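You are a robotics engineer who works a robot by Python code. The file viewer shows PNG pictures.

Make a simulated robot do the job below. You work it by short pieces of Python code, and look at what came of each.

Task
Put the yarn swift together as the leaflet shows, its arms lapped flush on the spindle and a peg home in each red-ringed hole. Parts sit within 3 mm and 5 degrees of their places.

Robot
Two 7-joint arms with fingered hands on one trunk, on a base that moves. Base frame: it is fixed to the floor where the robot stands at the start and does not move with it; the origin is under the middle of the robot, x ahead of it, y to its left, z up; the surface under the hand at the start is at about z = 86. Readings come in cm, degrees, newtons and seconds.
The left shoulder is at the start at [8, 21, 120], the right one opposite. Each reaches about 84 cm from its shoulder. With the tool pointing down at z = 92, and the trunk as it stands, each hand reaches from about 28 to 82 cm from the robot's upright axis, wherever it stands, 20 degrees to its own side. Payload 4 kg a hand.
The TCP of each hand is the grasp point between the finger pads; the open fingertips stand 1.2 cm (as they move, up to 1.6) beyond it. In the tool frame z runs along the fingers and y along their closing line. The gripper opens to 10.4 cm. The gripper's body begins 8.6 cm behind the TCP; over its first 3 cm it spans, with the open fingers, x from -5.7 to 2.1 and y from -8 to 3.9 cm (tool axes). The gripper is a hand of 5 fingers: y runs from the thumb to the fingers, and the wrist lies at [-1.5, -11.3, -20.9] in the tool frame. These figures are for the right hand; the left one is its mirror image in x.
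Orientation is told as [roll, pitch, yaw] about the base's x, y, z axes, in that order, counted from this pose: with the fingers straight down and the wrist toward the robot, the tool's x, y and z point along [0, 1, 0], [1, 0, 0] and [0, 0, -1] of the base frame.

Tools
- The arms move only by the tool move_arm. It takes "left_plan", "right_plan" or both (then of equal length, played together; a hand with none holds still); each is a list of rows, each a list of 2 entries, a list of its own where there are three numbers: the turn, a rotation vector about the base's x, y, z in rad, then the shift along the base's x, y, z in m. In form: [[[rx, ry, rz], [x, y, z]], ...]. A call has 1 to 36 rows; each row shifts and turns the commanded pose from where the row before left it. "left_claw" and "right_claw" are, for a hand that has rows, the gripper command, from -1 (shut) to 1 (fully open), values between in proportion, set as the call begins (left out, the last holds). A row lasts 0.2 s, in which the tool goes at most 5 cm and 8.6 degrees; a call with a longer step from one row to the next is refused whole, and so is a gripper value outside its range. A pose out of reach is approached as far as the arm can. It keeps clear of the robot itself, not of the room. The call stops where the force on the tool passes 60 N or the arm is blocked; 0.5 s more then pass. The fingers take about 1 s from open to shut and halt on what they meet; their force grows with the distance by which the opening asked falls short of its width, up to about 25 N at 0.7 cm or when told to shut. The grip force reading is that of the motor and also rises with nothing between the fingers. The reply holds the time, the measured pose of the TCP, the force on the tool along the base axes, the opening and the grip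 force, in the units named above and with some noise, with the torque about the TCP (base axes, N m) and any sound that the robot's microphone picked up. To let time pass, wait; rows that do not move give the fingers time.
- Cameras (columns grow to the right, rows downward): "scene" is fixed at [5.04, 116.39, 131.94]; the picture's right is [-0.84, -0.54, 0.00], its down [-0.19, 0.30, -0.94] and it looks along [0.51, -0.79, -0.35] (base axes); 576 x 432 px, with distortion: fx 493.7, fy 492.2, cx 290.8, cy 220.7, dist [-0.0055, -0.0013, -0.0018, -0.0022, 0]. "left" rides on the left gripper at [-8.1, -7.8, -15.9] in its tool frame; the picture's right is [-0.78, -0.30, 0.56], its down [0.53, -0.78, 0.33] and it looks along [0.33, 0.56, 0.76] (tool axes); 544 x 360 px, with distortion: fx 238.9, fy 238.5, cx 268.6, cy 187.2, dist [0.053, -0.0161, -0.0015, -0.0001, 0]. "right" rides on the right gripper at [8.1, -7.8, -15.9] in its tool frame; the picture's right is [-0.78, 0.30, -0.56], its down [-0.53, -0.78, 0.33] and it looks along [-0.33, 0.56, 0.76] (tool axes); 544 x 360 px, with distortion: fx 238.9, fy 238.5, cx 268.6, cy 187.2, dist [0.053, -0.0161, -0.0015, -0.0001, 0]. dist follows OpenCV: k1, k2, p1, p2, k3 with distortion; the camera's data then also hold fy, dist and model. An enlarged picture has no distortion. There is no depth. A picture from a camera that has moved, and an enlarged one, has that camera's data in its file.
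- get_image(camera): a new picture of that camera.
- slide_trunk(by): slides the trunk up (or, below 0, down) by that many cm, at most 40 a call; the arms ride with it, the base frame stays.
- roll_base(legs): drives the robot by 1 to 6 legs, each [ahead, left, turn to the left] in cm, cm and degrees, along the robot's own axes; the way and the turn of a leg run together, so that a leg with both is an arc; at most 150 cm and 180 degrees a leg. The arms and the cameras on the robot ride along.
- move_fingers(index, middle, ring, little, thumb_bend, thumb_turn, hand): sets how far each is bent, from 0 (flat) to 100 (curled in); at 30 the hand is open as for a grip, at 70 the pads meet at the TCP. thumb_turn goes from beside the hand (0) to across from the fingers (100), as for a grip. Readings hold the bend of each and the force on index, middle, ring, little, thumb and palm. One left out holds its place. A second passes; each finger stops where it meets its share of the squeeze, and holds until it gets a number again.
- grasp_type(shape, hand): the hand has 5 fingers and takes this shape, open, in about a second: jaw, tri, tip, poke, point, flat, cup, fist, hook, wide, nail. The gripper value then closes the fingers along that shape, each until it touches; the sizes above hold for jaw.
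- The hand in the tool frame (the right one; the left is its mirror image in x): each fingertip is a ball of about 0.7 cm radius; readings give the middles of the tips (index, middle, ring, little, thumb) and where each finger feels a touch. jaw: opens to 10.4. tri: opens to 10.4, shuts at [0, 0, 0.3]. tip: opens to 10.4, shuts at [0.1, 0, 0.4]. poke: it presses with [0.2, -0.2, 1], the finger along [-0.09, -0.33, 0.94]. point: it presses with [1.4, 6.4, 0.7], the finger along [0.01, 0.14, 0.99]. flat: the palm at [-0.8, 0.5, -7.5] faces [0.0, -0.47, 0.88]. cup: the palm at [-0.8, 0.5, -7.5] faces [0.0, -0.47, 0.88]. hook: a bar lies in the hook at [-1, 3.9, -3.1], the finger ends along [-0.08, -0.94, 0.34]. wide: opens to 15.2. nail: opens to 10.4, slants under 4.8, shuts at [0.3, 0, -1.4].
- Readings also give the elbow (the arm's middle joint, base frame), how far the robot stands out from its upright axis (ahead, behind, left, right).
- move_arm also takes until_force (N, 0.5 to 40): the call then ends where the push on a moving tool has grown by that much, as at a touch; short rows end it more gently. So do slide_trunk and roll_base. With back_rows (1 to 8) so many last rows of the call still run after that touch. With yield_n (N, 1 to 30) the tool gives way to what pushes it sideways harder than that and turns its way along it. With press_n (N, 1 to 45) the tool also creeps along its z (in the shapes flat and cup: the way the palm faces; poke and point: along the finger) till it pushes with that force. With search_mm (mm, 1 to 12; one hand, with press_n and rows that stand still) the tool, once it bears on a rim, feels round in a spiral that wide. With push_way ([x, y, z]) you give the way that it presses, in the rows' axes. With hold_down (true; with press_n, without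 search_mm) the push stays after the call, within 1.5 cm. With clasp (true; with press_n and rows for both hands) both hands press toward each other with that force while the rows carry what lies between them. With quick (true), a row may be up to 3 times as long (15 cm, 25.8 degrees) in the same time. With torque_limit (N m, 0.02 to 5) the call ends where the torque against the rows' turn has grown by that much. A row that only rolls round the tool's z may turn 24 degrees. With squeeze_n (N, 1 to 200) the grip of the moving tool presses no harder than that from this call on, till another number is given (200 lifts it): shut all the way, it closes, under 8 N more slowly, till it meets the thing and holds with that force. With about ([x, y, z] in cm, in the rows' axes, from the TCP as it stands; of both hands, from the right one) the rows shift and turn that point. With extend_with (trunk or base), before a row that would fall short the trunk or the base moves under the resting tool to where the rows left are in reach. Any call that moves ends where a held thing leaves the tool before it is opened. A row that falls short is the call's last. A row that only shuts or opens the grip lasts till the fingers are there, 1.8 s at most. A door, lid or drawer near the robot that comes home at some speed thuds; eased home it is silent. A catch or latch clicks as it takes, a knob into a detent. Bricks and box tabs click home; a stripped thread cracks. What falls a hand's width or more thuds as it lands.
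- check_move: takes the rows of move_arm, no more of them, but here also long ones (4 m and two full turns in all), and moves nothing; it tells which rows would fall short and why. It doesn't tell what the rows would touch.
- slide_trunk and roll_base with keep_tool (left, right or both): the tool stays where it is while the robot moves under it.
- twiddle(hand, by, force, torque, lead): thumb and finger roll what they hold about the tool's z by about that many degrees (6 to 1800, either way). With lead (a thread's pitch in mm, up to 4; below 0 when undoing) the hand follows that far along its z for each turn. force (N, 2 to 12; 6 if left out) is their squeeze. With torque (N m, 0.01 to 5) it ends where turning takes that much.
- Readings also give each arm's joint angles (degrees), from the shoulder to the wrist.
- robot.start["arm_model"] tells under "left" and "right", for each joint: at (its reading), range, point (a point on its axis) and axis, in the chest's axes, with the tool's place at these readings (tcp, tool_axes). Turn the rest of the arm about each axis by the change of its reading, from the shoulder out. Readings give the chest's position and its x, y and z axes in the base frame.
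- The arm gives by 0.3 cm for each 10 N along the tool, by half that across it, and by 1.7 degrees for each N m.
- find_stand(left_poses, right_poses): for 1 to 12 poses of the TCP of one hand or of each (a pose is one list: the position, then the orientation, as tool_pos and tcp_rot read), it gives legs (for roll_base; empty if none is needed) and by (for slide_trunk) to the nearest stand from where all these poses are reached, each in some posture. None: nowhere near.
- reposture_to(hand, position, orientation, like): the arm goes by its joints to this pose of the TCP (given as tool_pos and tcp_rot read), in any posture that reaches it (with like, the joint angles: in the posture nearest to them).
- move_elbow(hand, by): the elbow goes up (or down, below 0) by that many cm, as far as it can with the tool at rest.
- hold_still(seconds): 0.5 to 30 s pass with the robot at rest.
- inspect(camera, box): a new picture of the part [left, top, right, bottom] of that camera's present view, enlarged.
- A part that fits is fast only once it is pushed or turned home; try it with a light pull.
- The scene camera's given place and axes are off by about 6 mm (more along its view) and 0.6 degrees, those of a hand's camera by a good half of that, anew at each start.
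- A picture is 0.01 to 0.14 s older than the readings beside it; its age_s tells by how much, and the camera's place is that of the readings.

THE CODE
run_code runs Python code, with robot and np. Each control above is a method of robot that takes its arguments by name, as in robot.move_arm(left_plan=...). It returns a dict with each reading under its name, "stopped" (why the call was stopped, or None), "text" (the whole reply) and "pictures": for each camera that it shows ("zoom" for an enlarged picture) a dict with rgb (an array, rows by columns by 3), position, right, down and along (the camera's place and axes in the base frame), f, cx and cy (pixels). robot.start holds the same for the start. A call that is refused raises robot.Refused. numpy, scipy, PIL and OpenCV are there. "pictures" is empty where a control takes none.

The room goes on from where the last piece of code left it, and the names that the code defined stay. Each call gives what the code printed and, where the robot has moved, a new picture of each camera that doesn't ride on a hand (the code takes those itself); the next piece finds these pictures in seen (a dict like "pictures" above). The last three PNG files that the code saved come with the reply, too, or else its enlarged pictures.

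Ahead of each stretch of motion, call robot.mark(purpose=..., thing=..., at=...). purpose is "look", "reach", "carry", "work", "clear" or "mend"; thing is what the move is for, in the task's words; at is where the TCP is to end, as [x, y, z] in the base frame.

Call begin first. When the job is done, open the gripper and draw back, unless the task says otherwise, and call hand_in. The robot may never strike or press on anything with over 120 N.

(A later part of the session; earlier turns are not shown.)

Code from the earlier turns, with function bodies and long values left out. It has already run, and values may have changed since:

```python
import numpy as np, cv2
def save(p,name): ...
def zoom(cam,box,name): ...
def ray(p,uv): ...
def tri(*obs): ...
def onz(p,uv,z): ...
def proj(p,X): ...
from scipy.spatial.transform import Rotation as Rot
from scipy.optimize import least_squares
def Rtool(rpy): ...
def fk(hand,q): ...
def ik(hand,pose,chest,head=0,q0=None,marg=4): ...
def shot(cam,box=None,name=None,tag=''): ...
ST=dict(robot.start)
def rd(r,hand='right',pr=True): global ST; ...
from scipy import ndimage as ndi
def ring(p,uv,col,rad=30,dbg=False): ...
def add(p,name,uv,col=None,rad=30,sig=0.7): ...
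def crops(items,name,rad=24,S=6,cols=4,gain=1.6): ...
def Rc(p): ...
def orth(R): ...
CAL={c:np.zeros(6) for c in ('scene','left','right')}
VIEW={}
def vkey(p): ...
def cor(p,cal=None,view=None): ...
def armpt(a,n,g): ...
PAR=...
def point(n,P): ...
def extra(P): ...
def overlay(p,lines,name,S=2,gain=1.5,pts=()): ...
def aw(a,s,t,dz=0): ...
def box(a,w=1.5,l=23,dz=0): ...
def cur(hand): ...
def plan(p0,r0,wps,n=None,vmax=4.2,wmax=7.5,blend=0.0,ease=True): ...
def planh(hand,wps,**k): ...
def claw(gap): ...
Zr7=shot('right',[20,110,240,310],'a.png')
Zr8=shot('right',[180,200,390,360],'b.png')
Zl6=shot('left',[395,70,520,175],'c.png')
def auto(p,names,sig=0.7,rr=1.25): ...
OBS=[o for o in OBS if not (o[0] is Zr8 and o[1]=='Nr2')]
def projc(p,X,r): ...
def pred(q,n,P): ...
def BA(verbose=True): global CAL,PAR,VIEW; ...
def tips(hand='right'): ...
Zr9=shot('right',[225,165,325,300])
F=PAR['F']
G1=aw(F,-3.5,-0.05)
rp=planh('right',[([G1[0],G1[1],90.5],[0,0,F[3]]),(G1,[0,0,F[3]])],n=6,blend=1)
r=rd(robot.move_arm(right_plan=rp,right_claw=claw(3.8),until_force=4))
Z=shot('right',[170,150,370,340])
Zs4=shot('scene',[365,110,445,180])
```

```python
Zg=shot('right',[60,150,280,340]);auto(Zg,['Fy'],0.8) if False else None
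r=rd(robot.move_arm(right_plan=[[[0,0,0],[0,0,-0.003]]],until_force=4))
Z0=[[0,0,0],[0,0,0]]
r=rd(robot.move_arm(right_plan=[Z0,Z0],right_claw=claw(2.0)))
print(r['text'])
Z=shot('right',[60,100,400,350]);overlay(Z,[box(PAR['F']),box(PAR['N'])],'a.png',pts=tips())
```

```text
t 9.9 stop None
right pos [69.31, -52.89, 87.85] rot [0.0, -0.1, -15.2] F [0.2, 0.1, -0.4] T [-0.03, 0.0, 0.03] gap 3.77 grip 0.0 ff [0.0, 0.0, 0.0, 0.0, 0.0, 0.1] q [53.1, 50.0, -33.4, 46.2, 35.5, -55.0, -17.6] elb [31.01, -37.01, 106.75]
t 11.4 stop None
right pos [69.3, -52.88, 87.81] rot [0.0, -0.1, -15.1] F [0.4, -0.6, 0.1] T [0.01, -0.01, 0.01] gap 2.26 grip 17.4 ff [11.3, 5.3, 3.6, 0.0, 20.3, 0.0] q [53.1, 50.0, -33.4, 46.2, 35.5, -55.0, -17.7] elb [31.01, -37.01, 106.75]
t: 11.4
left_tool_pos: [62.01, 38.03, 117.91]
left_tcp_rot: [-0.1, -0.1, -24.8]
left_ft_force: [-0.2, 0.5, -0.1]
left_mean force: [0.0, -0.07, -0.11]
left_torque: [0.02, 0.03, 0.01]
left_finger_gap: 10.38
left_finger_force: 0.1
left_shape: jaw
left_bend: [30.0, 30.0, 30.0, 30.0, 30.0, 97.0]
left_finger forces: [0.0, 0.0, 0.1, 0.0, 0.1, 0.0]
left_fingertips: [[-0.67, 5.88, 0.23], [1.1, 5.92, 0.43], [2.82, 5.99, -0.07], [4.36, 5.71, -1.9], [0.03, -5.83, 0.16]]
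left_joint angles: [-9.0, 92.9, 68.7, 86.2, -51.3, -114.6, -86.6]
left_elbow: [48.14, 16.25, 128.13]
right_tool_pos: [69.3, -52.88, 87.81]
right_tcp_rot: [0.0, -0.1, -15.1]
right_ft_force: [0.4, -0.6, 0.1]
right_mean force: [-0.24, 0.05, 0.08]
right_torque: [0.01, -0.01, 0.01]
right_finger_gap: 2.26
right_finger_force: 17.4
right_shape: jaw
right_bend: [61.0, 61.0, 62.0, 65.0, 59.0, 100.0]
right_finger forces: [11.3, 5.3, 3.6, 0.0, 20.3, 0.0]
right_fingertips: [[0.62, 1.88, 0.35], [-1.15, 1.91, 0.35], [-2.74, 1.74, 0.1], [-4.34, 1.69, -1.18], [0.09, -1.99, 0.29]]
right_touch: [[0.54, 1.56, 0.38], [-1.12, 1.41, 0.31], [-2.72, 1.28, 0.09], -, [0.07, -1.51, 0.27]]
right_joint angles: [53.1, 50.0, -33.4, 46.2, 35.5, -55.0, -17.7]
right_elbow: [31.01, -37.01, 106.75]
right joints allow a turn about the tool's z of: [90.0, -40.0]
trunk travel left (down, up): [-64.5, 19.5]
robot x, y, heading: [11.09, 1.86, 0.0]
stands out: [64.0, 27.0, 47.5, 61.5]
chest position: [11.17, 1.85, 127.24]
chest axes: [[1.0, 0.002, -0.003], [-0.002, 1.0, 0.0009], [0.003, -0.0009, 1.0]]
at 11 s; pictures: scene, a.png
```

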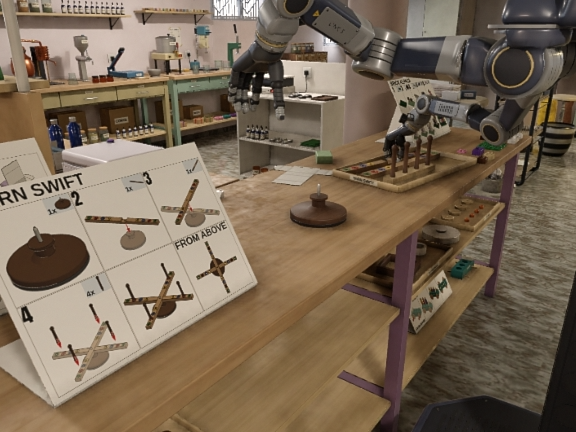

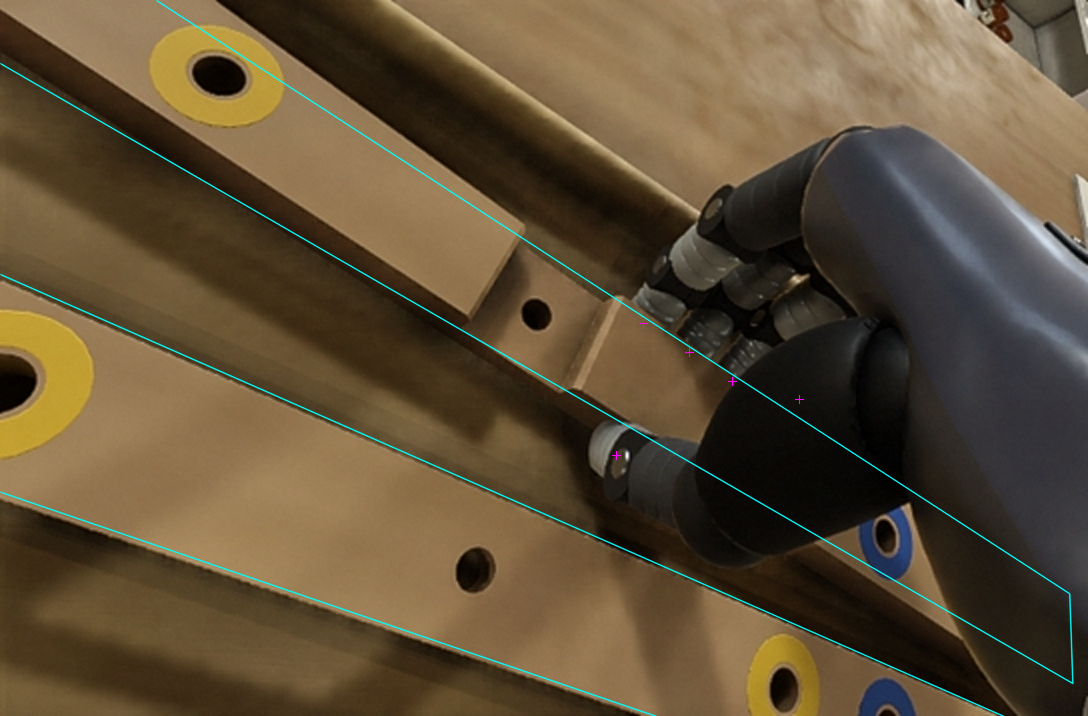

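```python
robot.mark(purpose='carry',thing='lower arm (notch up)',at=[64.3,6.6,93.3])
p,rr=cur('right')
rp=plan(p,rr,[(p+[0,0,8],rr)],n=5)
r=rd(robot.move_arm(right_plan=rp));print(r['right_fingertips'],r.get('right_touch'))
Ra=shot('right',name='a.png');Za=shot('right',[0,60,290,290],'b.png');Zb2=shot('scene',[325,95,465,195],'c.png')
```

```text
t 12.9 stop None
right pos [69.24, -52.92, 95.93] rot [-0.1, -0.1, -15.2] F [-1.2, -1.1, -1.6] T [-0.05, 0.05, -0.02] gap 2.34 grip 13.1 ff [7.9, 3.6, 2.6, 0.3, 14.2, 0.0] q [54.3, 54.3, -32.1, 55.0, 34.3, -66.9, -13.2] elb [31.38, -38.73, 108.29]
[[0.48, 1.87, 0.4], [-1.07, 1.82, 0.45], [-2.78, 1.81, -0.03], [-4.34, 1.69, -1.18], [0.02, -2.13, 0.31]] [[0.69, 1.56, 0.41], [-1.04, 1.5, 0.43], [-2.75, 1.3, 0.03], None, [-0.04, -1.67, 0.25]]
at 13 s; pictures: scene, a.png, b.png, c.png
```

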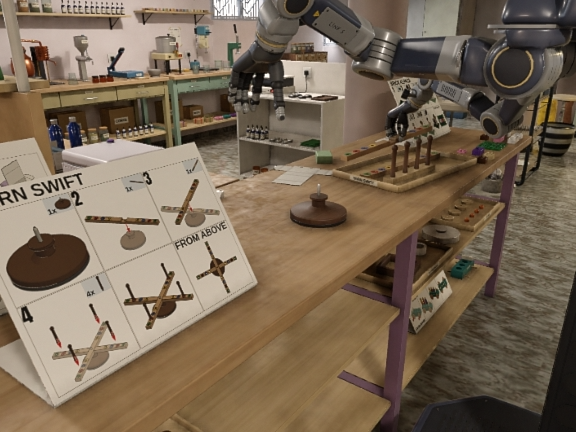

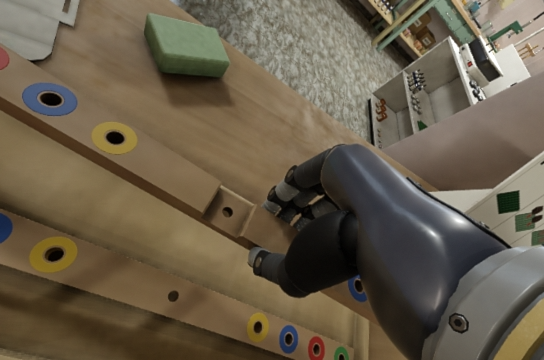

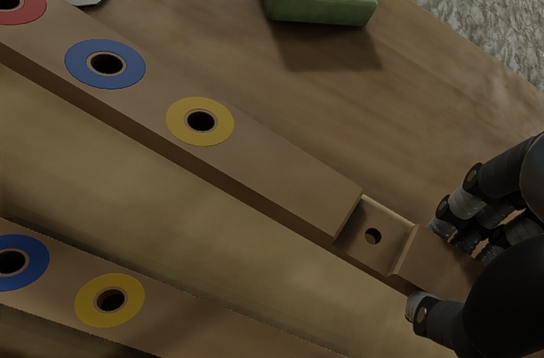

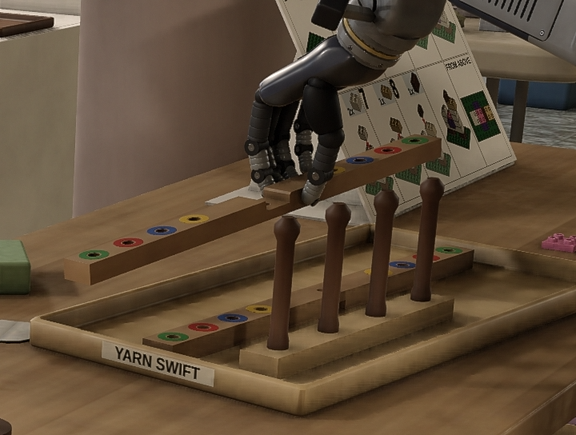

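```python
def ringc(p,uv,col,rad):
    im=np.asarray(p['rgb']).astype(float);u,v=int(round(uv[0])),int(round(uv[1]))
    x0,y0=max(u-rad,0),max(v-rad,0);sub=im[y0:v+rad+1,x0:u+rad+1]
    S=4;sub=cv2.resize(sub,None,fx=S,fy=S,interpolation=cv2.INTER_CUBIC);sub=cv2.GaussianBlur(sub,(0,0),2)
    R,G,B=sub[...,0],sub[...,1],sub[...,2]
    sc={'g':G-R,'r':R-1.4*G,'b':B-R,'y':G-1.5*B}[col]
    hi=np.percentile(sc,98);bg=np.median(sc);m=sc>(hi+bg)/2
    m=ndi.binary_closing(m,iterations=3)
    lab,n=ndi.label(m);c=np.array([(v-y0+.5)*S,(u-x0+.5)*S]);best=None
    for i in range(1,n+1):
        k=lab==i
        if k.sum()<200: continue
        d=np.linalg.norm(np.array(ndi.center_of_mass(k))-c)
        if best is None or d<best[0]: best=(d,k)
    cs,_=cv2.findContours(best[1].astype(np.uint8),cv2.RETR_EXTERNAL,cv2.CHAIN_APPROX_NONE)
    cn=max(cs,key=len);(cx,cy),(a,b),ang=cv2.fitEllipse(cn)
    th=np.radians(ang);Rm=np.array([[np.cos(th),-np.sin(th)],[np.sin(th),np.cos(th)]])
    M=Rm@np.diag([(a+1)/2/S,(b+1)/2/S])@Rm.T
    return np.array([(cx+.5)/S-.5+x0,(cy+.5)/S-.5+y0]),M
def ell(q,X,Rm,r):
    R=Rc(q);K=np.array([[q['f'],0,q['cx']],[0,q['f'],q['cy']],[0,0,1]])
    H=K@R.T@np.c_[r*Rm[:,0],r*Rm[:,1],X-q['position']]
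    C=H@np.diag([1,1,-1])@H.T;C=-C/C[2,2];c=-C[:2,2];Sg=C[:2,:2]+np.outer(c,c)
    w,v=np.linalg.eigh(Sg);return c,v@np.diag(np.sqrt(np.abs(w)))@v.T
SS={'g':21,'r':17,'b':13,'y':9}
def armR(x): return Rot.from_euler('yxz',[x[4],x[3],x[5]],degrees=True).as_matrix()   # x: pos(3), tilt (about own cross axis, +y end up), roll (about long axis), yaw
def armfit(rings,pts,x0,pr=True,rollprior=None):
    ob=[]
    for p,n,uv in rings:
        q=cor(p);s=SS[n[0]]*(-1 if n.endswith('2') else 1)
        X=np.array(x0[:3])+armR(x0)@[0,s,0]
        if uv is None: uv=proj(q,X)
        rad=int(2.0*p['f']/((X-q['position'])@q['along']))+4
        c,M=ringc(p,uv,n[0],rad);ob.append((q,s,c,M,n))
    qp=[(cor(p),np.array(l,float),np.array(uv,float)) for p,l,uv in pts]
    def f(x):
        R=armR(x);r=[]
        for q,s,c,M,n in ob:
            c2,M2=ell(q,x[:3]+R@[0,s,0],R,x[6]);r+=list((c2-c)/0.8)+list((M2-M)[[0,0,1],[0,1,1]]/0.4)
        for q,l,uv in qp: r+=list((proj(q,x[:3]+R@l)-uv)/0.8)
        r.append((x[6]-1.2)/0.05)
        return np.array(r)
    s=least_squares(f,np.r_[x0[:6],1.2]);sd=np.sqrt(np.diag(np.linalg.pinv(s.jac.T@s.jac)))
    if pr: print('arm pos',s.x[:3].round(2),'tilt,roll,yaw',s.x[3:6].round(2),'r',s.x[6].round(2),'sd',sd.round(2),'cost',round(2*s.cost,1),len(s.fun))
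    return s.x
def armlines(x,w=1.5,l=23,h=1.8):
    R=armR(x);c=[(w,l),(-w,l),(-w,-l),(w,-l),(w,l)]
    return [[x[:3]+R@[a,b,0] for a,b in c],[x[:3]+R@[a,b,-h] for a,b in c]]
xa=armfit([(Za,'b',(105,64)),(Za,'y',(200,121)),(Zb2,'g',(94,255)),(Zb2,'r',(128,242)),(Zb2,'b',(162,230)),(Zb2,'y',(194,218)),(Zb2,'g2',(417,141)),(Zb2,'r2',(389,150)),(Zb2,'b2',(360,160))],[(Za,(0,0,-.9),(373,236))],np.array([70.3,-49.4,96,0,0,-19]))
overlay(Za,armlines(xa),'a.png');overlay(Zb2,armlines(xa),'b.png')
print('check on the resting arm'); xn=armfit([(Za,'y',(109,300)),(Zb2,'g',(173,337)),(Zb2,'r',(203,327)),(Zb2,'b',(232,318)),(Zb2,'g2',(449,250))],[],np.array([64.4,-48.7,88.35,0,0,-12.7]))
```

```text
arm pos [ 70.63 -49.51  95.93] tilt,roll,yaw [ -6.04  -0.12 -18.06] r 1.25 sd [0.02 0.02 0.02 0.09 0.61 0.1  0.01] cost 13.6 48
check on the resting arm
arm pos [ 64.5  -48.77  88.34] tilt,roll,yaw [ -0.04  -1.08 -12.64] r 1.24 sd [0.03 0.03 0.04 0.12 0.89 0.14 0.01] cost 7.5 26
at 13 s; pictures: a.png, b.png
```

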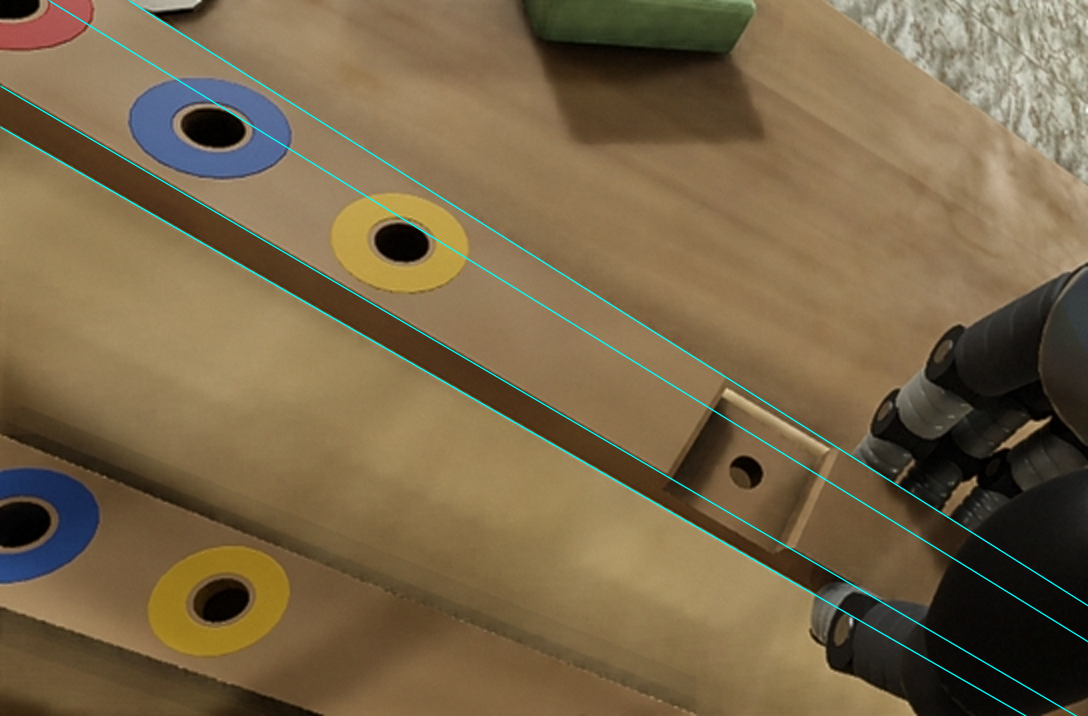

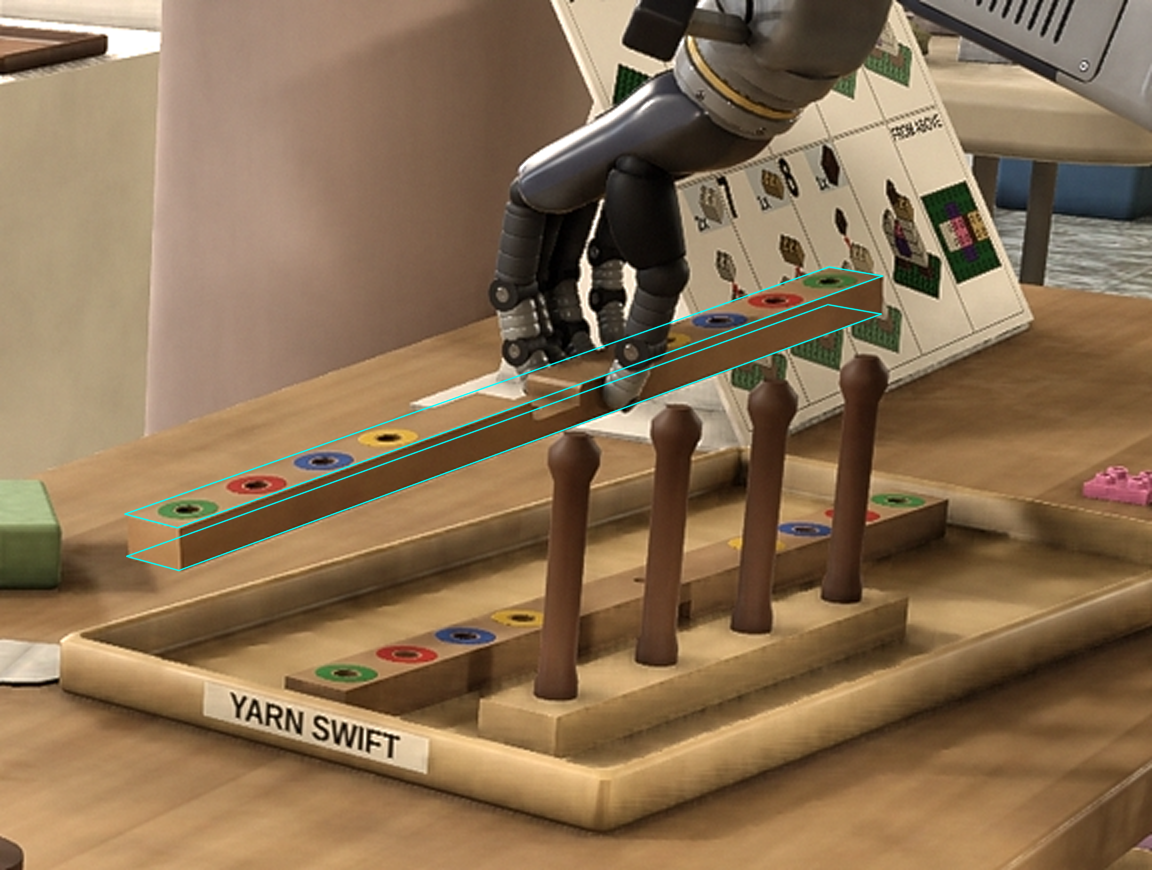

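```python
def rpy_of(R): return Rot.from_matrix(R).as_euler('xyz',degrees=True)
def target_for(x,local,goal,Rgoal,hand='right'):
    """TCP pose that brings point `local` of the held arm (pose x) to goal, with orientation Rgoal"""
    p,rr=cur(hand);Ra=armR(x);dR=Rgoal@Ra.T;X=x[:3]+Ra@np.array(local,float)
    return np.array(goal)+dR@(p-X), rpy_of(dR@Rot.from_euler('xyz',rr,degrees=True).as_matrix())
S=PAR['S']
pt,rt=target_for(xa,(0,0,-1.8),[S[0],S[1],S[3]+2.2],armR([0,0,0,0,0,-18]));print(pt,rt)
p,rr=cur('right')
rp=plan(p,rr,[([70,-45,102],rt),([68,-8,102],rt),([pt[0],pt[1],101],rt),(pt,rt)],vmax=3.8,blend=4)
print(len(rp),robot.check_move(right_plan=rp)['text'])
r=rd(robot.move_arm(right_plan=rp,right_claw=-1));print(r['right_fingertips'],r.get('right_touch'))
Za=shot('right',[0,60,290,290],'a.png');Zb2=shot('scene',[240,130,400,250],'b.png');Zc=shot('left',[340,0,544,200],'c.png')
```

```text
[64.01471466  6.56136727 98.93070283] [  5.93397291  -0.2842443  -15.16956821]
19 every row is in reach
right fingertips at the last pose, as now bent (base frame): [[66.1, 6.6, 98.6], [65.6, 5.1, 98.4], [65.1, 3.5, 98.6], [64.6, 1.9, 99.6], [62.1, 7.2, 98.6]]
t 18.0 stop None
right pos [64.25, 6.72, 98.99] rot [6.1, 0.0, -15.4] F [0.3, 0.0, -0.8] T [-0.08, 0.0, 0.01] gap 2.12 grip 25.3 ff [12.7, 6.9, 3.6, 1.3, 23.3, 0.0] q [-5.4, 48.7, -50.8, 83.6, 4.2, -97.0, 70.5] elb [40.35, -18.55, 106.53]
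[[0.48, 1.87, 0.4], [-1.14, 1.78, 0.4], [-2.72, 1.8, 0.1], [-4.3, 1.48, -1.1], [-0.07, -1.98, 0.31]] [[0.45, 1.51, 0.39], [-1.12, 1.4, 0.41], [-2.74, 1.25, -0.07], [-4.48, 1.22, -0.84], [-0.07, -1.52, 0.32]]
at 18 s; pictures: scene, a.png, b.png, c.png
```

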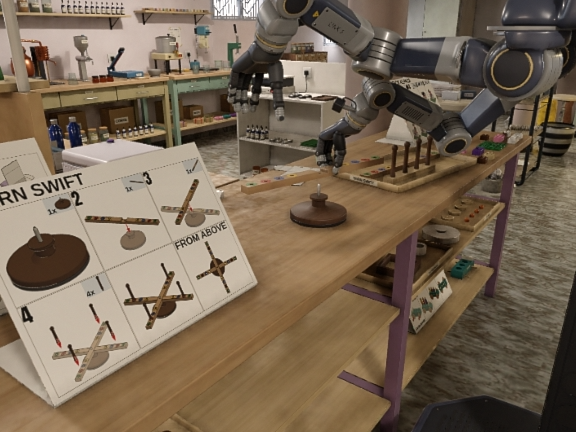

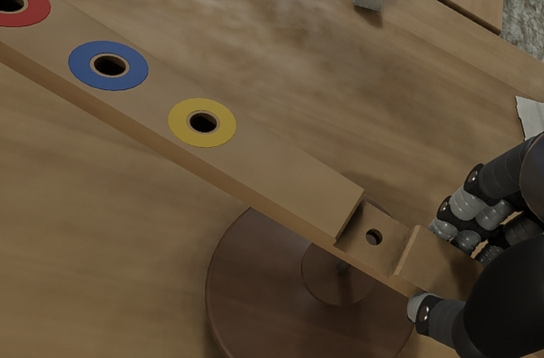

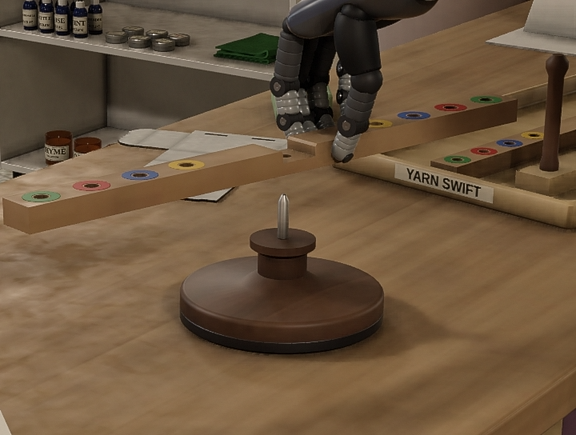

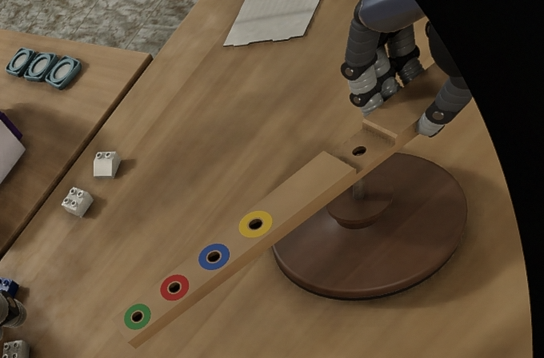

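```python
Zd=shot('right',[160,170,270,270]);Ze=shot('scene',[280,150,376,222]);Zf=shot('left',[410,50,500,140])
xg=np.array([S[0],S[1],S[3]+4.0,0,0,-18])
xa=armfit([(Za,'b',(108,65)),(Za,'y',(202,122)),(Zb2,'g',(41,197)),(Zb2,'r',(93,185)),(Zb2,'b',(141,175)),(Zb2,'y',(187,164)),(Zb2,'g2',(486,99)),(Zb2,'r2',(451,107)),(Zb2,'b2',(414,115)),(Zc,'g',(138,316)),(Zc,'r',(175,288)),(Zc,'b',(214,256)),(Zc,'y',(256,224))],[(Za,(0,0,-.9),(374,237))],xg)
hc=xa[:3]+armR(xa)@[0,0,-.9]
def circ(c,r,n=40): return [np.array(c)+[r*np.cos(t),r*np.sin(t),0] for t in np.linspace(0,2*np.pi,n)]
sl=[circ(S[:3],2.35),circ(S[:3],.4),circ(hc,.42)]
overlay(Zd,sl,'a.png',pts=[S[[0,1,3]]]);overlay(Ze,sl,'b.png',pts=[S[[0,1,3]]]);overlay(Zf,sl,'c.png',pts=[S[[0,1,3]]])
print(hc,S)
```

```text
arm pos [65.47  9.97 99.04] tilt,roll,yaw [ -0.04  -2.47 -18.54] r 1.3 sd [0.02 0.02 0.02 0.08 0.48 0.09 0.01] cost 2964.4 68
[65.5030118   9.952882   98.14267629] [65.39769722  9.95034086 92.06758567 95.31903888]
at 18 s; pictures: a.png, b.png, c.png
```

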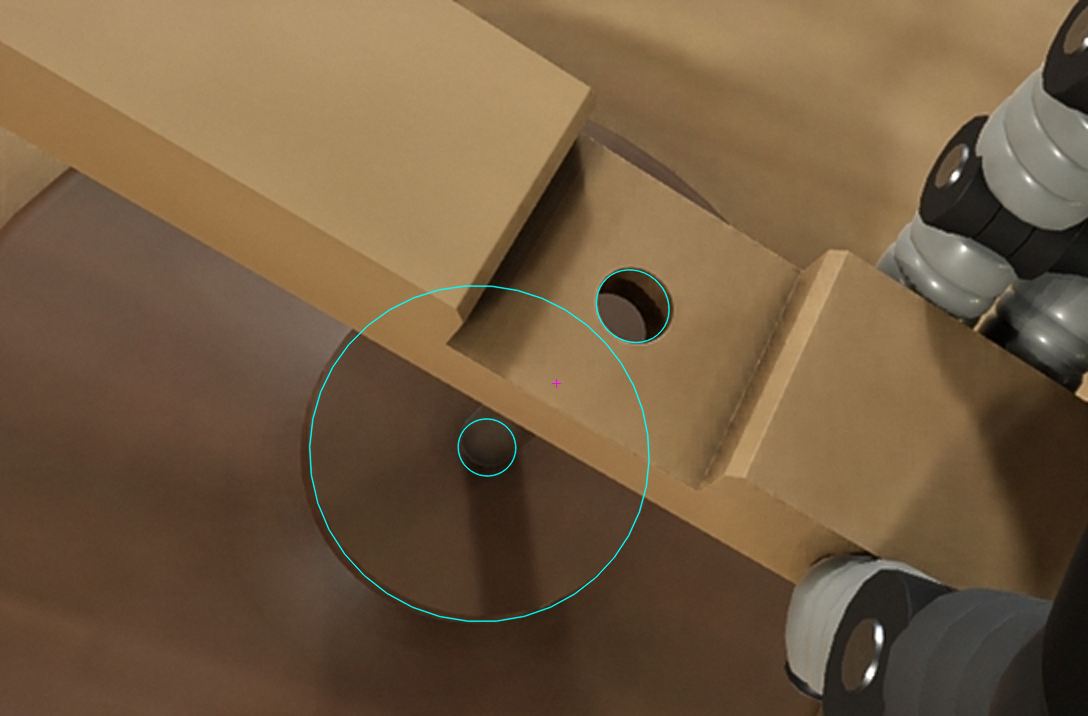

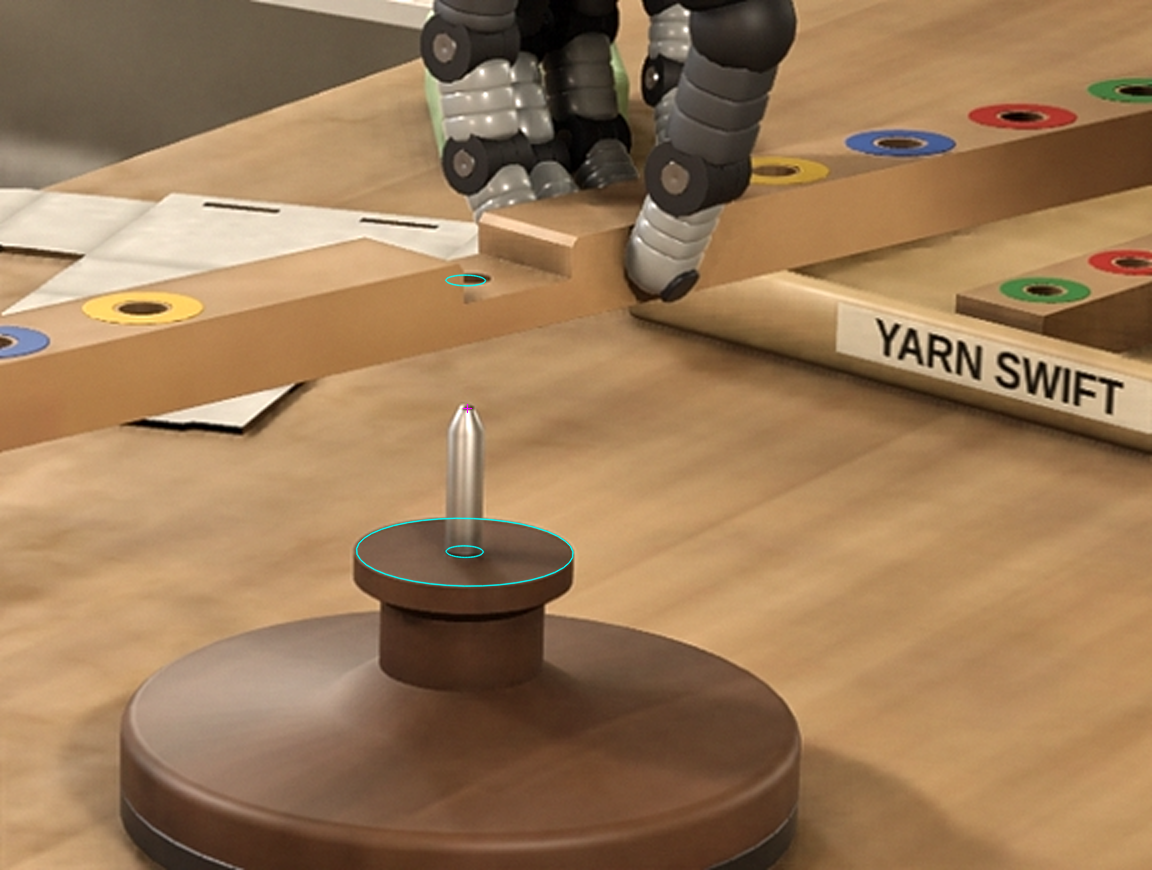

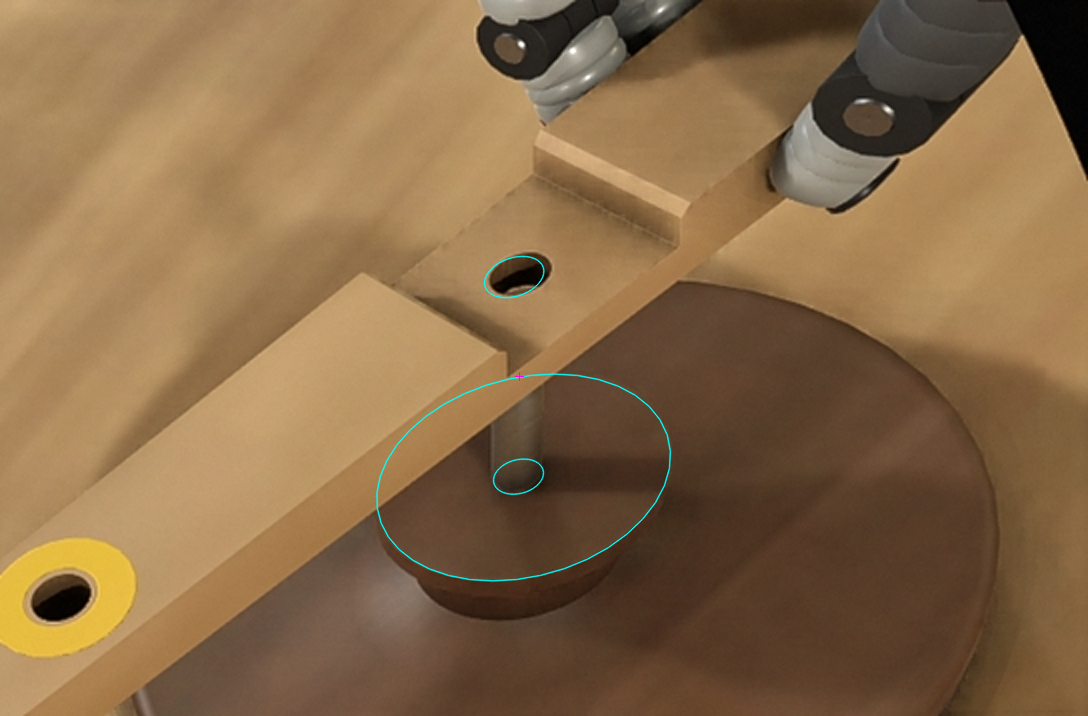

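```python
def ringc(p,uv,col,rad):
    im=np.asarray(p['rgb']).astype(float);u,v=int(round(uv[0])),int(round(uv[1]))
    x0,y0=max(u-rad,0),max(v-rad,0);sub=im[y0:v+rad+1,x0:u+rad+1]
    S=4;sub=cv2.resize(sub,None,fx=S,fy=S,interpolation=cv2.INTER_CUBIC);sub=cv2.GaussianBlur(sub,(0,0),2)
    R,G,B=sub[...,0],sub[...,1],sub[...,2]
    sc={'g':G-0.9*R,'r':R-2*G+0.7*B,'b':B-0.7*R,'y':1.0*G-1.0*B-0.3*R}[col]
    hi=np.percentile(sc,98);bg=np.median(sc);m=sc>(hi+bg)/2
    m=ndi.binary_closing(m,iterations=3)
    lab,n=ndi.label(m);c=np.array([(v-y0+.5)*S,(u-x0+.5)*S]);best=None
    for i in range(1,n+1):
        k=lab==i
        if k.sum()<200: continue
        d=np.linalg.norm(np.array(ndi.center_of_mass(k))-c)
        if best is None or d<best[0]: best=(d,k)
    cs,_=cv2.findContours(best[1].astype(np.uint8),cv2.RETR_EXTERNAL,cv2.CHAIN_APPROX_NONE)
    cn=max(cs,key=len);(cx,cy),(a,b),ang=cv2.fitEllipse(cn)
    th=np.radians(ang);Rm=np.array([[np.cos(th),-np.sin(th)],[np.sin(th),np.cos(th)]])
    M=Rm@np.diag([(a+1)/2/S,(b+1)/2/S])@Rm.T
    return np.array([(cx+.5)/S-.5+x0,(cy+.5)/S-.5+y0]),M
def armfit(rings,pts,x0,pr=True):
    ob=[]
    for p,n,uv in rings:
        q=cor(p);s=SS[n[0]]*(-1 if n.endswith('2') else 1)
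        X=np.array(x0[:3])+armR(x0)@[0,s,0]
        if uv is None: uv=proj(q,X)
        rad=int(2.0*p['f']/((X-q['position'])@q['along']))+4
        try: c,M=ringc(p,uv,n[0],rad)
        except Exception as e: print('miss',p['cam'],n);continue
        ob.append((q,s,c,M,n))
    qp=[(cor(p),np.array(l,float),np.array(uv,float)) for p,l,uv in pts]
    def f(x):
        R=armR(x);r=[]
        for q,s,c,M,n in ob:
            c2,M2=ell(q,x[:3]+R@[0,s,0],R,1.25);r+=list((c2-c)/0.8)+list((M2-M)[[0,0,1],[0,1,1]]/0.4)
        for q,l,uv in qp: r+=list((proj(q,x[:3]+R@l)-uv)/0.8)
        return np.array(r)
    s=least_squares(f,np.array(x0[:6],float));s=least_squares(f,s.x,loss='cauchy',f_scale=2);sd=np.sqrt(np.diag(np.linalg.pinv(s.jac.T@s.jac)))
    if pr:
        print('arm pos',s.x[:3].round(2),'tilt,roll,yaw',s.x[3:6].round(2),'sd',sd.round(2),'cost',round(2*s.cost,1),len(s.fun))
        for i,o in enumerate(ob):
            e=s.fun[5*i:5*i+5]
            if np.abs(e).max()>2.5: print('  off',o[0]['cam'],o[4],e.round(1))
        if qp: print('  pts',s.fun[5*len(ob):].round(1))
    return s.x
rg=[(Za,'b',(108,65)),(Za,'y',(202,122)),(Zb2,'g',(41,197)),(Zb2,'r',(93,185)),(Zb2,'b',(141,175)),(Zb2,'y',(187,164)),(Zb2,'g2',(486,99)),(Zb2,'r2',(451,107)),(Zb2,'b2',(414,115)),(Zc,'g',(138,316)),(Zc,'r',(175,288)),(Zc,'b',(214,256)),(Zc,'y',(256,224))]
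ov=lambda u,v:((u+.5)/2-.5,(v+.5)/2-.5)
xa=armfit(rg,[(Zd,(0,0,-.9),ov(634,305)),(Zf,(0,0,-.9),ov(521,274)),(Ze,(0,0,-.9),ov(470.5,279))],xg)
print(xa[:3]+armR(xa)@[0,0,-1.8],S)
```

```text
arm pos [65.42  9.94 99.14] tilt,roll,yaw [  0.24   0.68 -18.34] sd [0.02 0.01 0.02 0.08 0.54 0.1 ] cost 38.9 71
  off right b [ 0.1  3.7  0.7 -0.2  1.1]
  off right y [ 0.   2.9  0.3 -0.3  0.5]
  pts [ 0.4  3.4 -1.1 -0.1 -0.9 -1.8]
[65.40414175  9.95501419 97.33756916] [65.39769722  9.95034086 92.06758567 95.31903888]
at 18 s; pictures: none, as the robot has not moved
```

```python
def down(d): return [[0,0,0],[0,0,-d/100]]
r=rd(robot.move_arm(right_plan=[down(.5)]*3+[down(.35)]*3+[down(.5)]*4+[down(.3),down(.25),down(.25),down(.15)],until_force=3.5));print(r['text'][:200])
Za=shot('right',[0,60,290,290],'a.png');Ze=shot('scene',[280,160,376,232],'b.png')
```

```text
t 21.6 stop stopped in row 14 (right hand): the force on the tool changed by as much as was asked; the commanded pose now lies on the row's line, as far along as the tool got
right pos [64.15, 6.54, 93.65] rot [6.2, 0.0, -15.5] F [1.7, 0.8, 0.1] T [-0.02, -0.07, -0.07] gap 2.11 grip 25.0 ff [14.8, 7.4, 2.5, 0.8, 23.3, 0.0] q [-4.5, 42.9, -52.7, 80.5, 0.2, -89.7, 72.2] elb [38.25, -18.91, 104.06]
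t: 21.6
left_tool_pos: [61.97, 38.17, 117.86]
left_tcp_rot: [-0.2, -0.1, -24.8]
left_ft_force: [0.8, 0.1, 0.3]
left_torque: [0.0, -0.02, 0.02]
left_finger_gap: 10.38
left_finger_force: 0.0
left_shape:
at 22 s; pictures: scene, a.png, b.png
```

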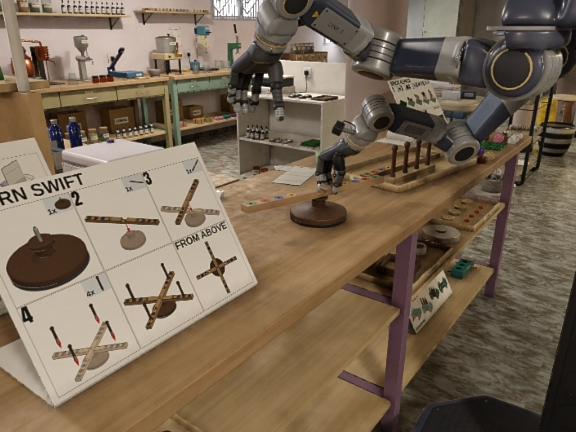

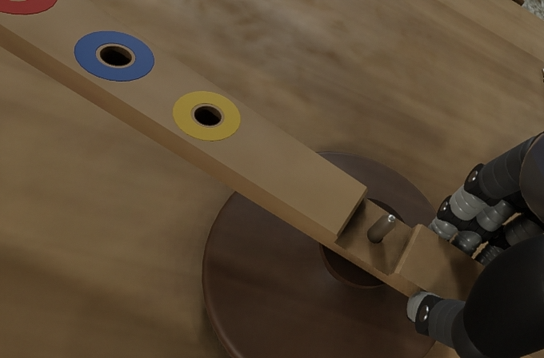

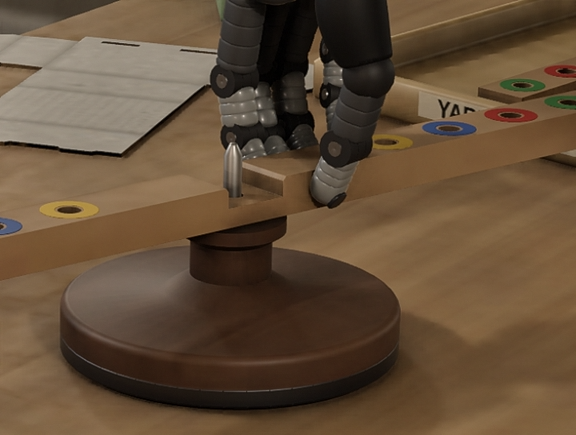

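```python
xa=armfit([(Za,'b',(114,55)),(Za,'y',(206,116)),(Ze,'y',(69,210)),(Ze,'b2',(449,129)),(Ze,'r2',(510,115))],[],np.array([S[0],S[1],S[2]+1.8,0,0,-18.3]))
print(S[2]+1.8)
p,rr=cur('right')
robot.mark(purpose='clear',thing='lower arm (notch up)',at=[float(p[0]),float(p[1]),100.])
r=rd(robot.move_arm(right_plan=[Z0],right_claw=claw(5.0)))
N=PAR['N'];G2=aw(N,-3.7,0);G2[2]=88.0;R2g=[6.2,3,N[3]+3]
robot.mark(purpose='reach',thing='upper arm (notch down)',at=[float(x) for x in G2])
p,rr=cur('right')
rp=plan(p,rr,[([p[0],p[1],102.5],rr),([66,-30,104],R2g),([G2[0]+0.5,G2[1],102],R2g),([G2[0],G2[1],92.5],R2g)],vmax=4.3,blend=4)
print(len(rp))
r=rd(robot.move_arm(right_plan=rp));print(G2,r['right_fingertips'])
Za=shot('right',[20,110,400,360],'a.png');Zs5=shot('scene',[370,95,450,175],'b.png');Zc=shot('left',[340,0,544,200],'c.png')
```

```text
arm pos [65.42  9.94 93.94] tilt,roll,yaw [  1.31   0.83 -19.59] sd [0.02 0.03 0.02 0.11 0.49 0.14] cost 6.8 25
93.86758566564092
t 23.1 stop None
right pos [64.02, 6.63, 93.56] rot [6.0, -0.1, -15.4] F [0.5, -0.7, 0.9] T [0.0, 0.02, 0.01] gap 4.86 grip 0.0 ff [0.0, 0.0, 0.1, 0.0, 0.0, 0.0] q [-4.6, 42.9, -52.8, 80.4, 0.1, -89.8, 72.0] elb [38.43, -19.04, 104.23]
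20
t 28.0 stop None
right pos [63.6, -52.14, 92.41] rot [6.3, 2.9, -9.7] F [-0.1, 0.8, -0.8] T [0.04, 0.0, 0.02] gap 4.86 grip 0.0 ff [0.0, 0.1, 0.0, 0.1, 0.0, 0.0] q [59.8, 47.8, -27.1, 58.4, 40.5, -73.5, -25.0] elb [28.59, -37.52, 105.63]
[ 63.58243865 -52.27416042  88.        ] [[0.68, 3.22, 0.47], [-1.16, 3.31, 0.41], [-2.83, 3.19, 0.11], [-4.29, 3.49, -1.2], [0.12, -3.29, 0.27]]
at 28 s; pictures: scene, a.png, b.png, c.png
```

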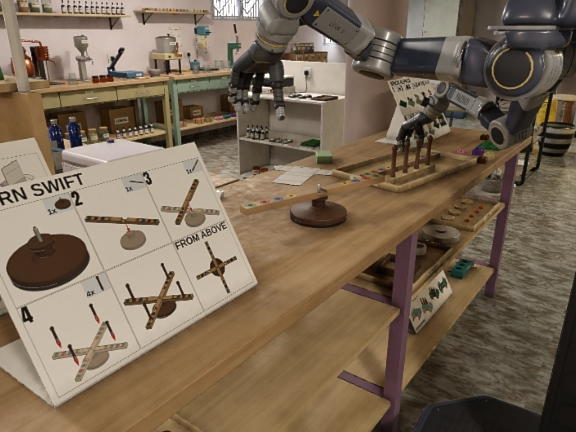

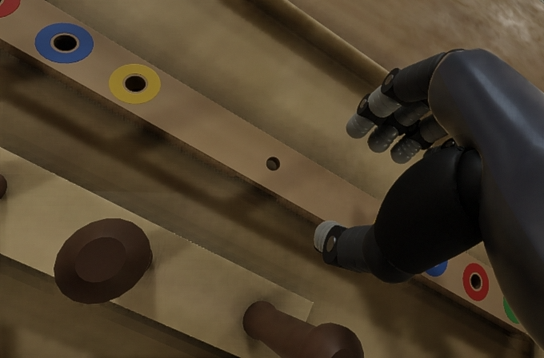

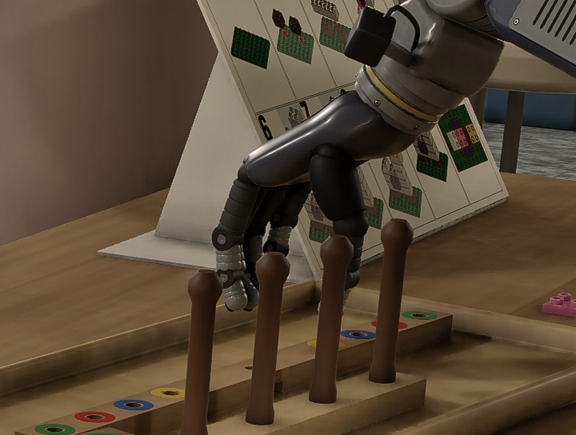

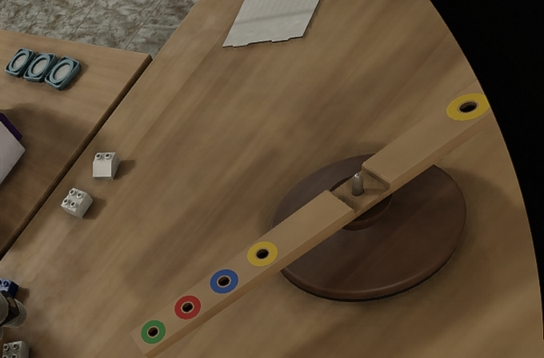

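```python
auto(Za,['Nb','Ny','Nr2'])
Zp=shot('right',[50,250,150,340]);Zp2=shot('right',[190,200,250,260])
crops([(Za,proj(cor(Za),point('Nc',PAR))),(Za,proj(cor(Za),point('P3',PAR)))],'a.png',rad=40,S=5,cols=2)
BA(False);print(PAR)
N=PAR['N'];G2=aw(N,-3.7,0);G2[2]=88.0;print(G2)
p,rr=cur('right')
rp=plan(p,rr,[([G2[0],G2[1],90.5],R2g),(G2,R2g)],n=7,blend=1)
r=rd(robot.move_arm(right_plan=rp,until_force=2.5))
Zs5=shot('scene',[370,105,450,185],'b.png');Z=shot('right',[60,100,400,350]);overlay(Z,[box(PAR['N'])],'c.png',pts=tips())
```

```text
b [65.22888723 42.68469115] [63.73 42.58] 39.8 58.1
y [135.37288012  83.46755958] [134.18  83.68] 39.5 51.3
r [474.85360781 280.84722503] [475.38 281.47] 24.8 37.7
{'F': array([ 70.3005441 , -49.3696672 ,  88.37996151, -15.20730099]), 'N': array([ 64.40069712, -48.68572605,  88.37726913, -12.7389577 ]), 'g': array([8.96019769, 3.99799562, 0.9153847 ]), 'S': array([65.39679103,  9.92425153, 92.08846744, 95.33929495]), 'P': array([ 60.84632068, -29.91206686,  59.29479701, -36.75495036,
        57.74463217, -43.57886053,  56.20664575, -50.41011813,
        98.67357927])}
[ 63.58481212 -52.29464994  88.        ]
t 30.2 stop None
right pos [63.69, -52.38, 88.12] rot [6.1, 3.2, -9.8] F [-0.7, -0.3, -0.3] T [0.02, 0.02, 0.0] gap 4.86 grip 0.0 ff [0.1, 0.2, 0.0, 0.0, 0.0, 0.0] q [58.8, 45.7, -27.0, 53.3, 40.2, -67.9, -28.5] elb [28.64, -36.88, 104.98]
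at 30 s; pictures: scene, a.png, b.png, c.png
```

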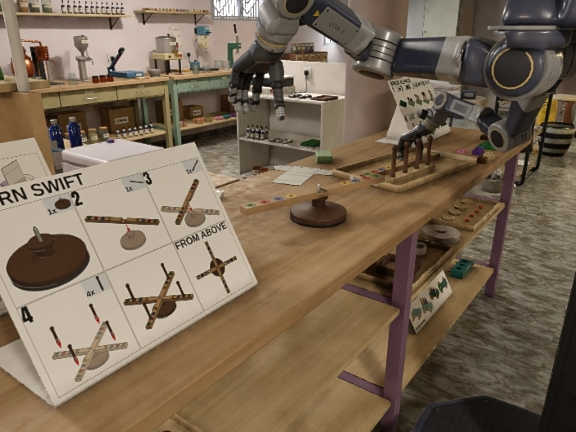

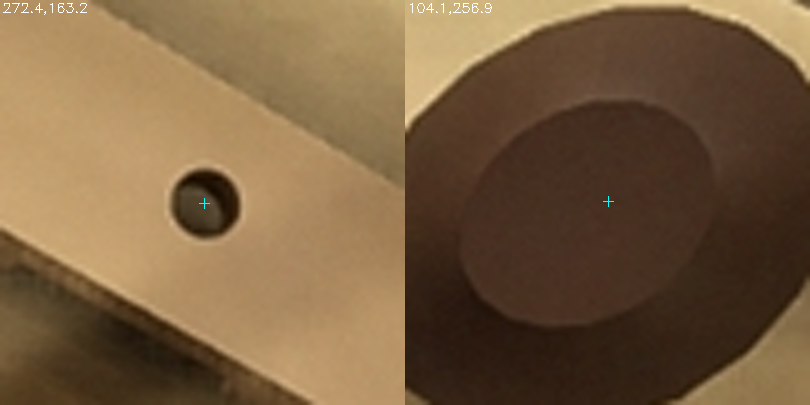

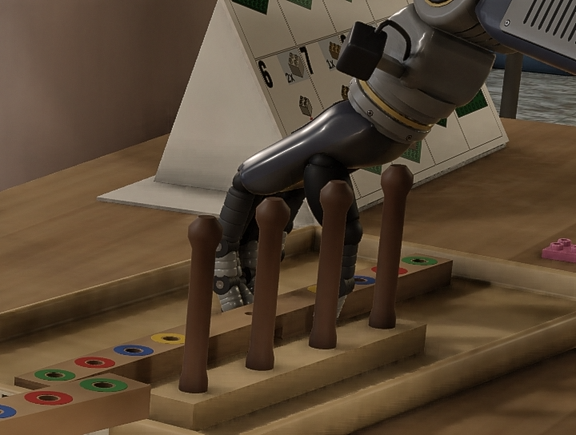

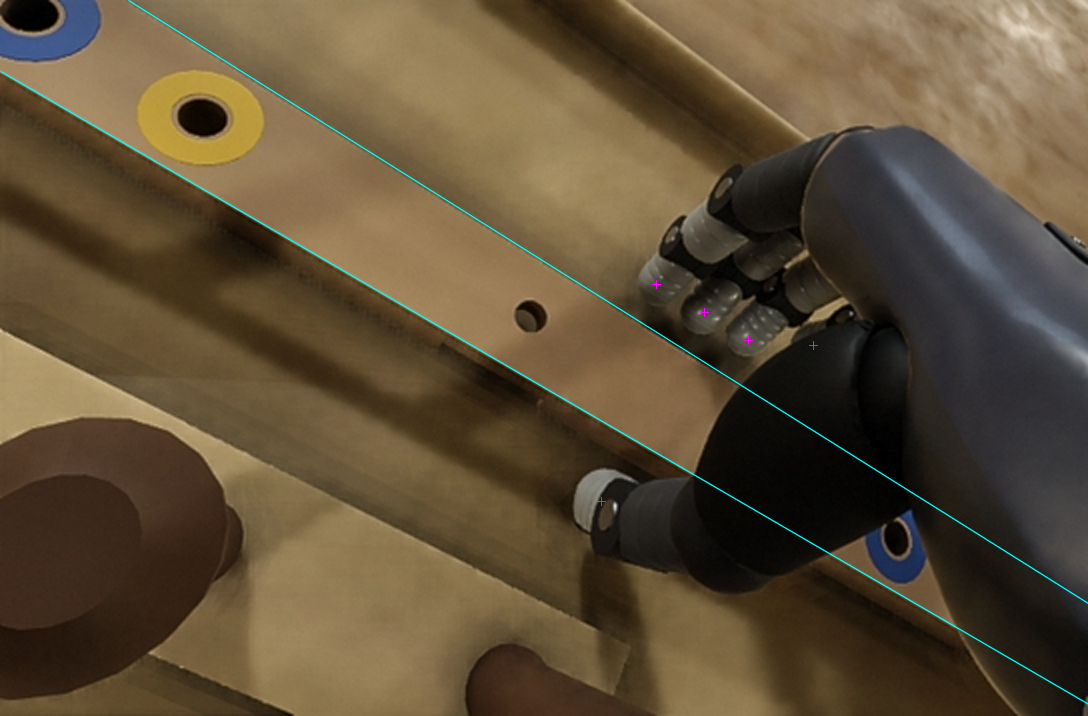

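```python
add(Za,'Nc',(272.7,163.4));add(Za,'P3',(100.2,259.0),sig=2.0)
r=rd(robot.move_arm(right_plan=[Z0],right_claw=-1));print(r['right_fingertips'],r.get('right_touch'))
Z=shot('right',[60,100,400,350]);overlay(Z,[box(PAR['N'])],'a.png',pts=tips())
ok=r['right_finger_force']>15 and 1.8<r['right_finger_gap']<3.2
print(ok)
```

```text
t 31.9 stop None
right pos [63.66, -52.38, 88.1] rot [6.1, 3.1, -9.7] F [-0.5, -0.3, 0.2] T [0.02, -0.02, 0.04] gap 2.06 grip 24.9 ff [14.1, 6.1, 3.7, 0.3, 24.7, 0.0] q [58.8, 45.7, -27.0, 53.3, 40.2, -67.9, -28.6] elb [28.64, -36.88, 104.98]
[[0.66, 1.84, 0.41], [-1.09, 1.74, 0.39], [-2.72, 1.62, 0.15], [-4.25, 1.37, -1.17], [0.13, -2.02, 0.36]] [[0.59, 1.34, 0.35], [-1.13, 1.3, 0.4], [-2.61, 1.14, 0.09], None, [-0.09, -1.72, 0.27]]
True
at 32 s; pictures: scene, a.png
```

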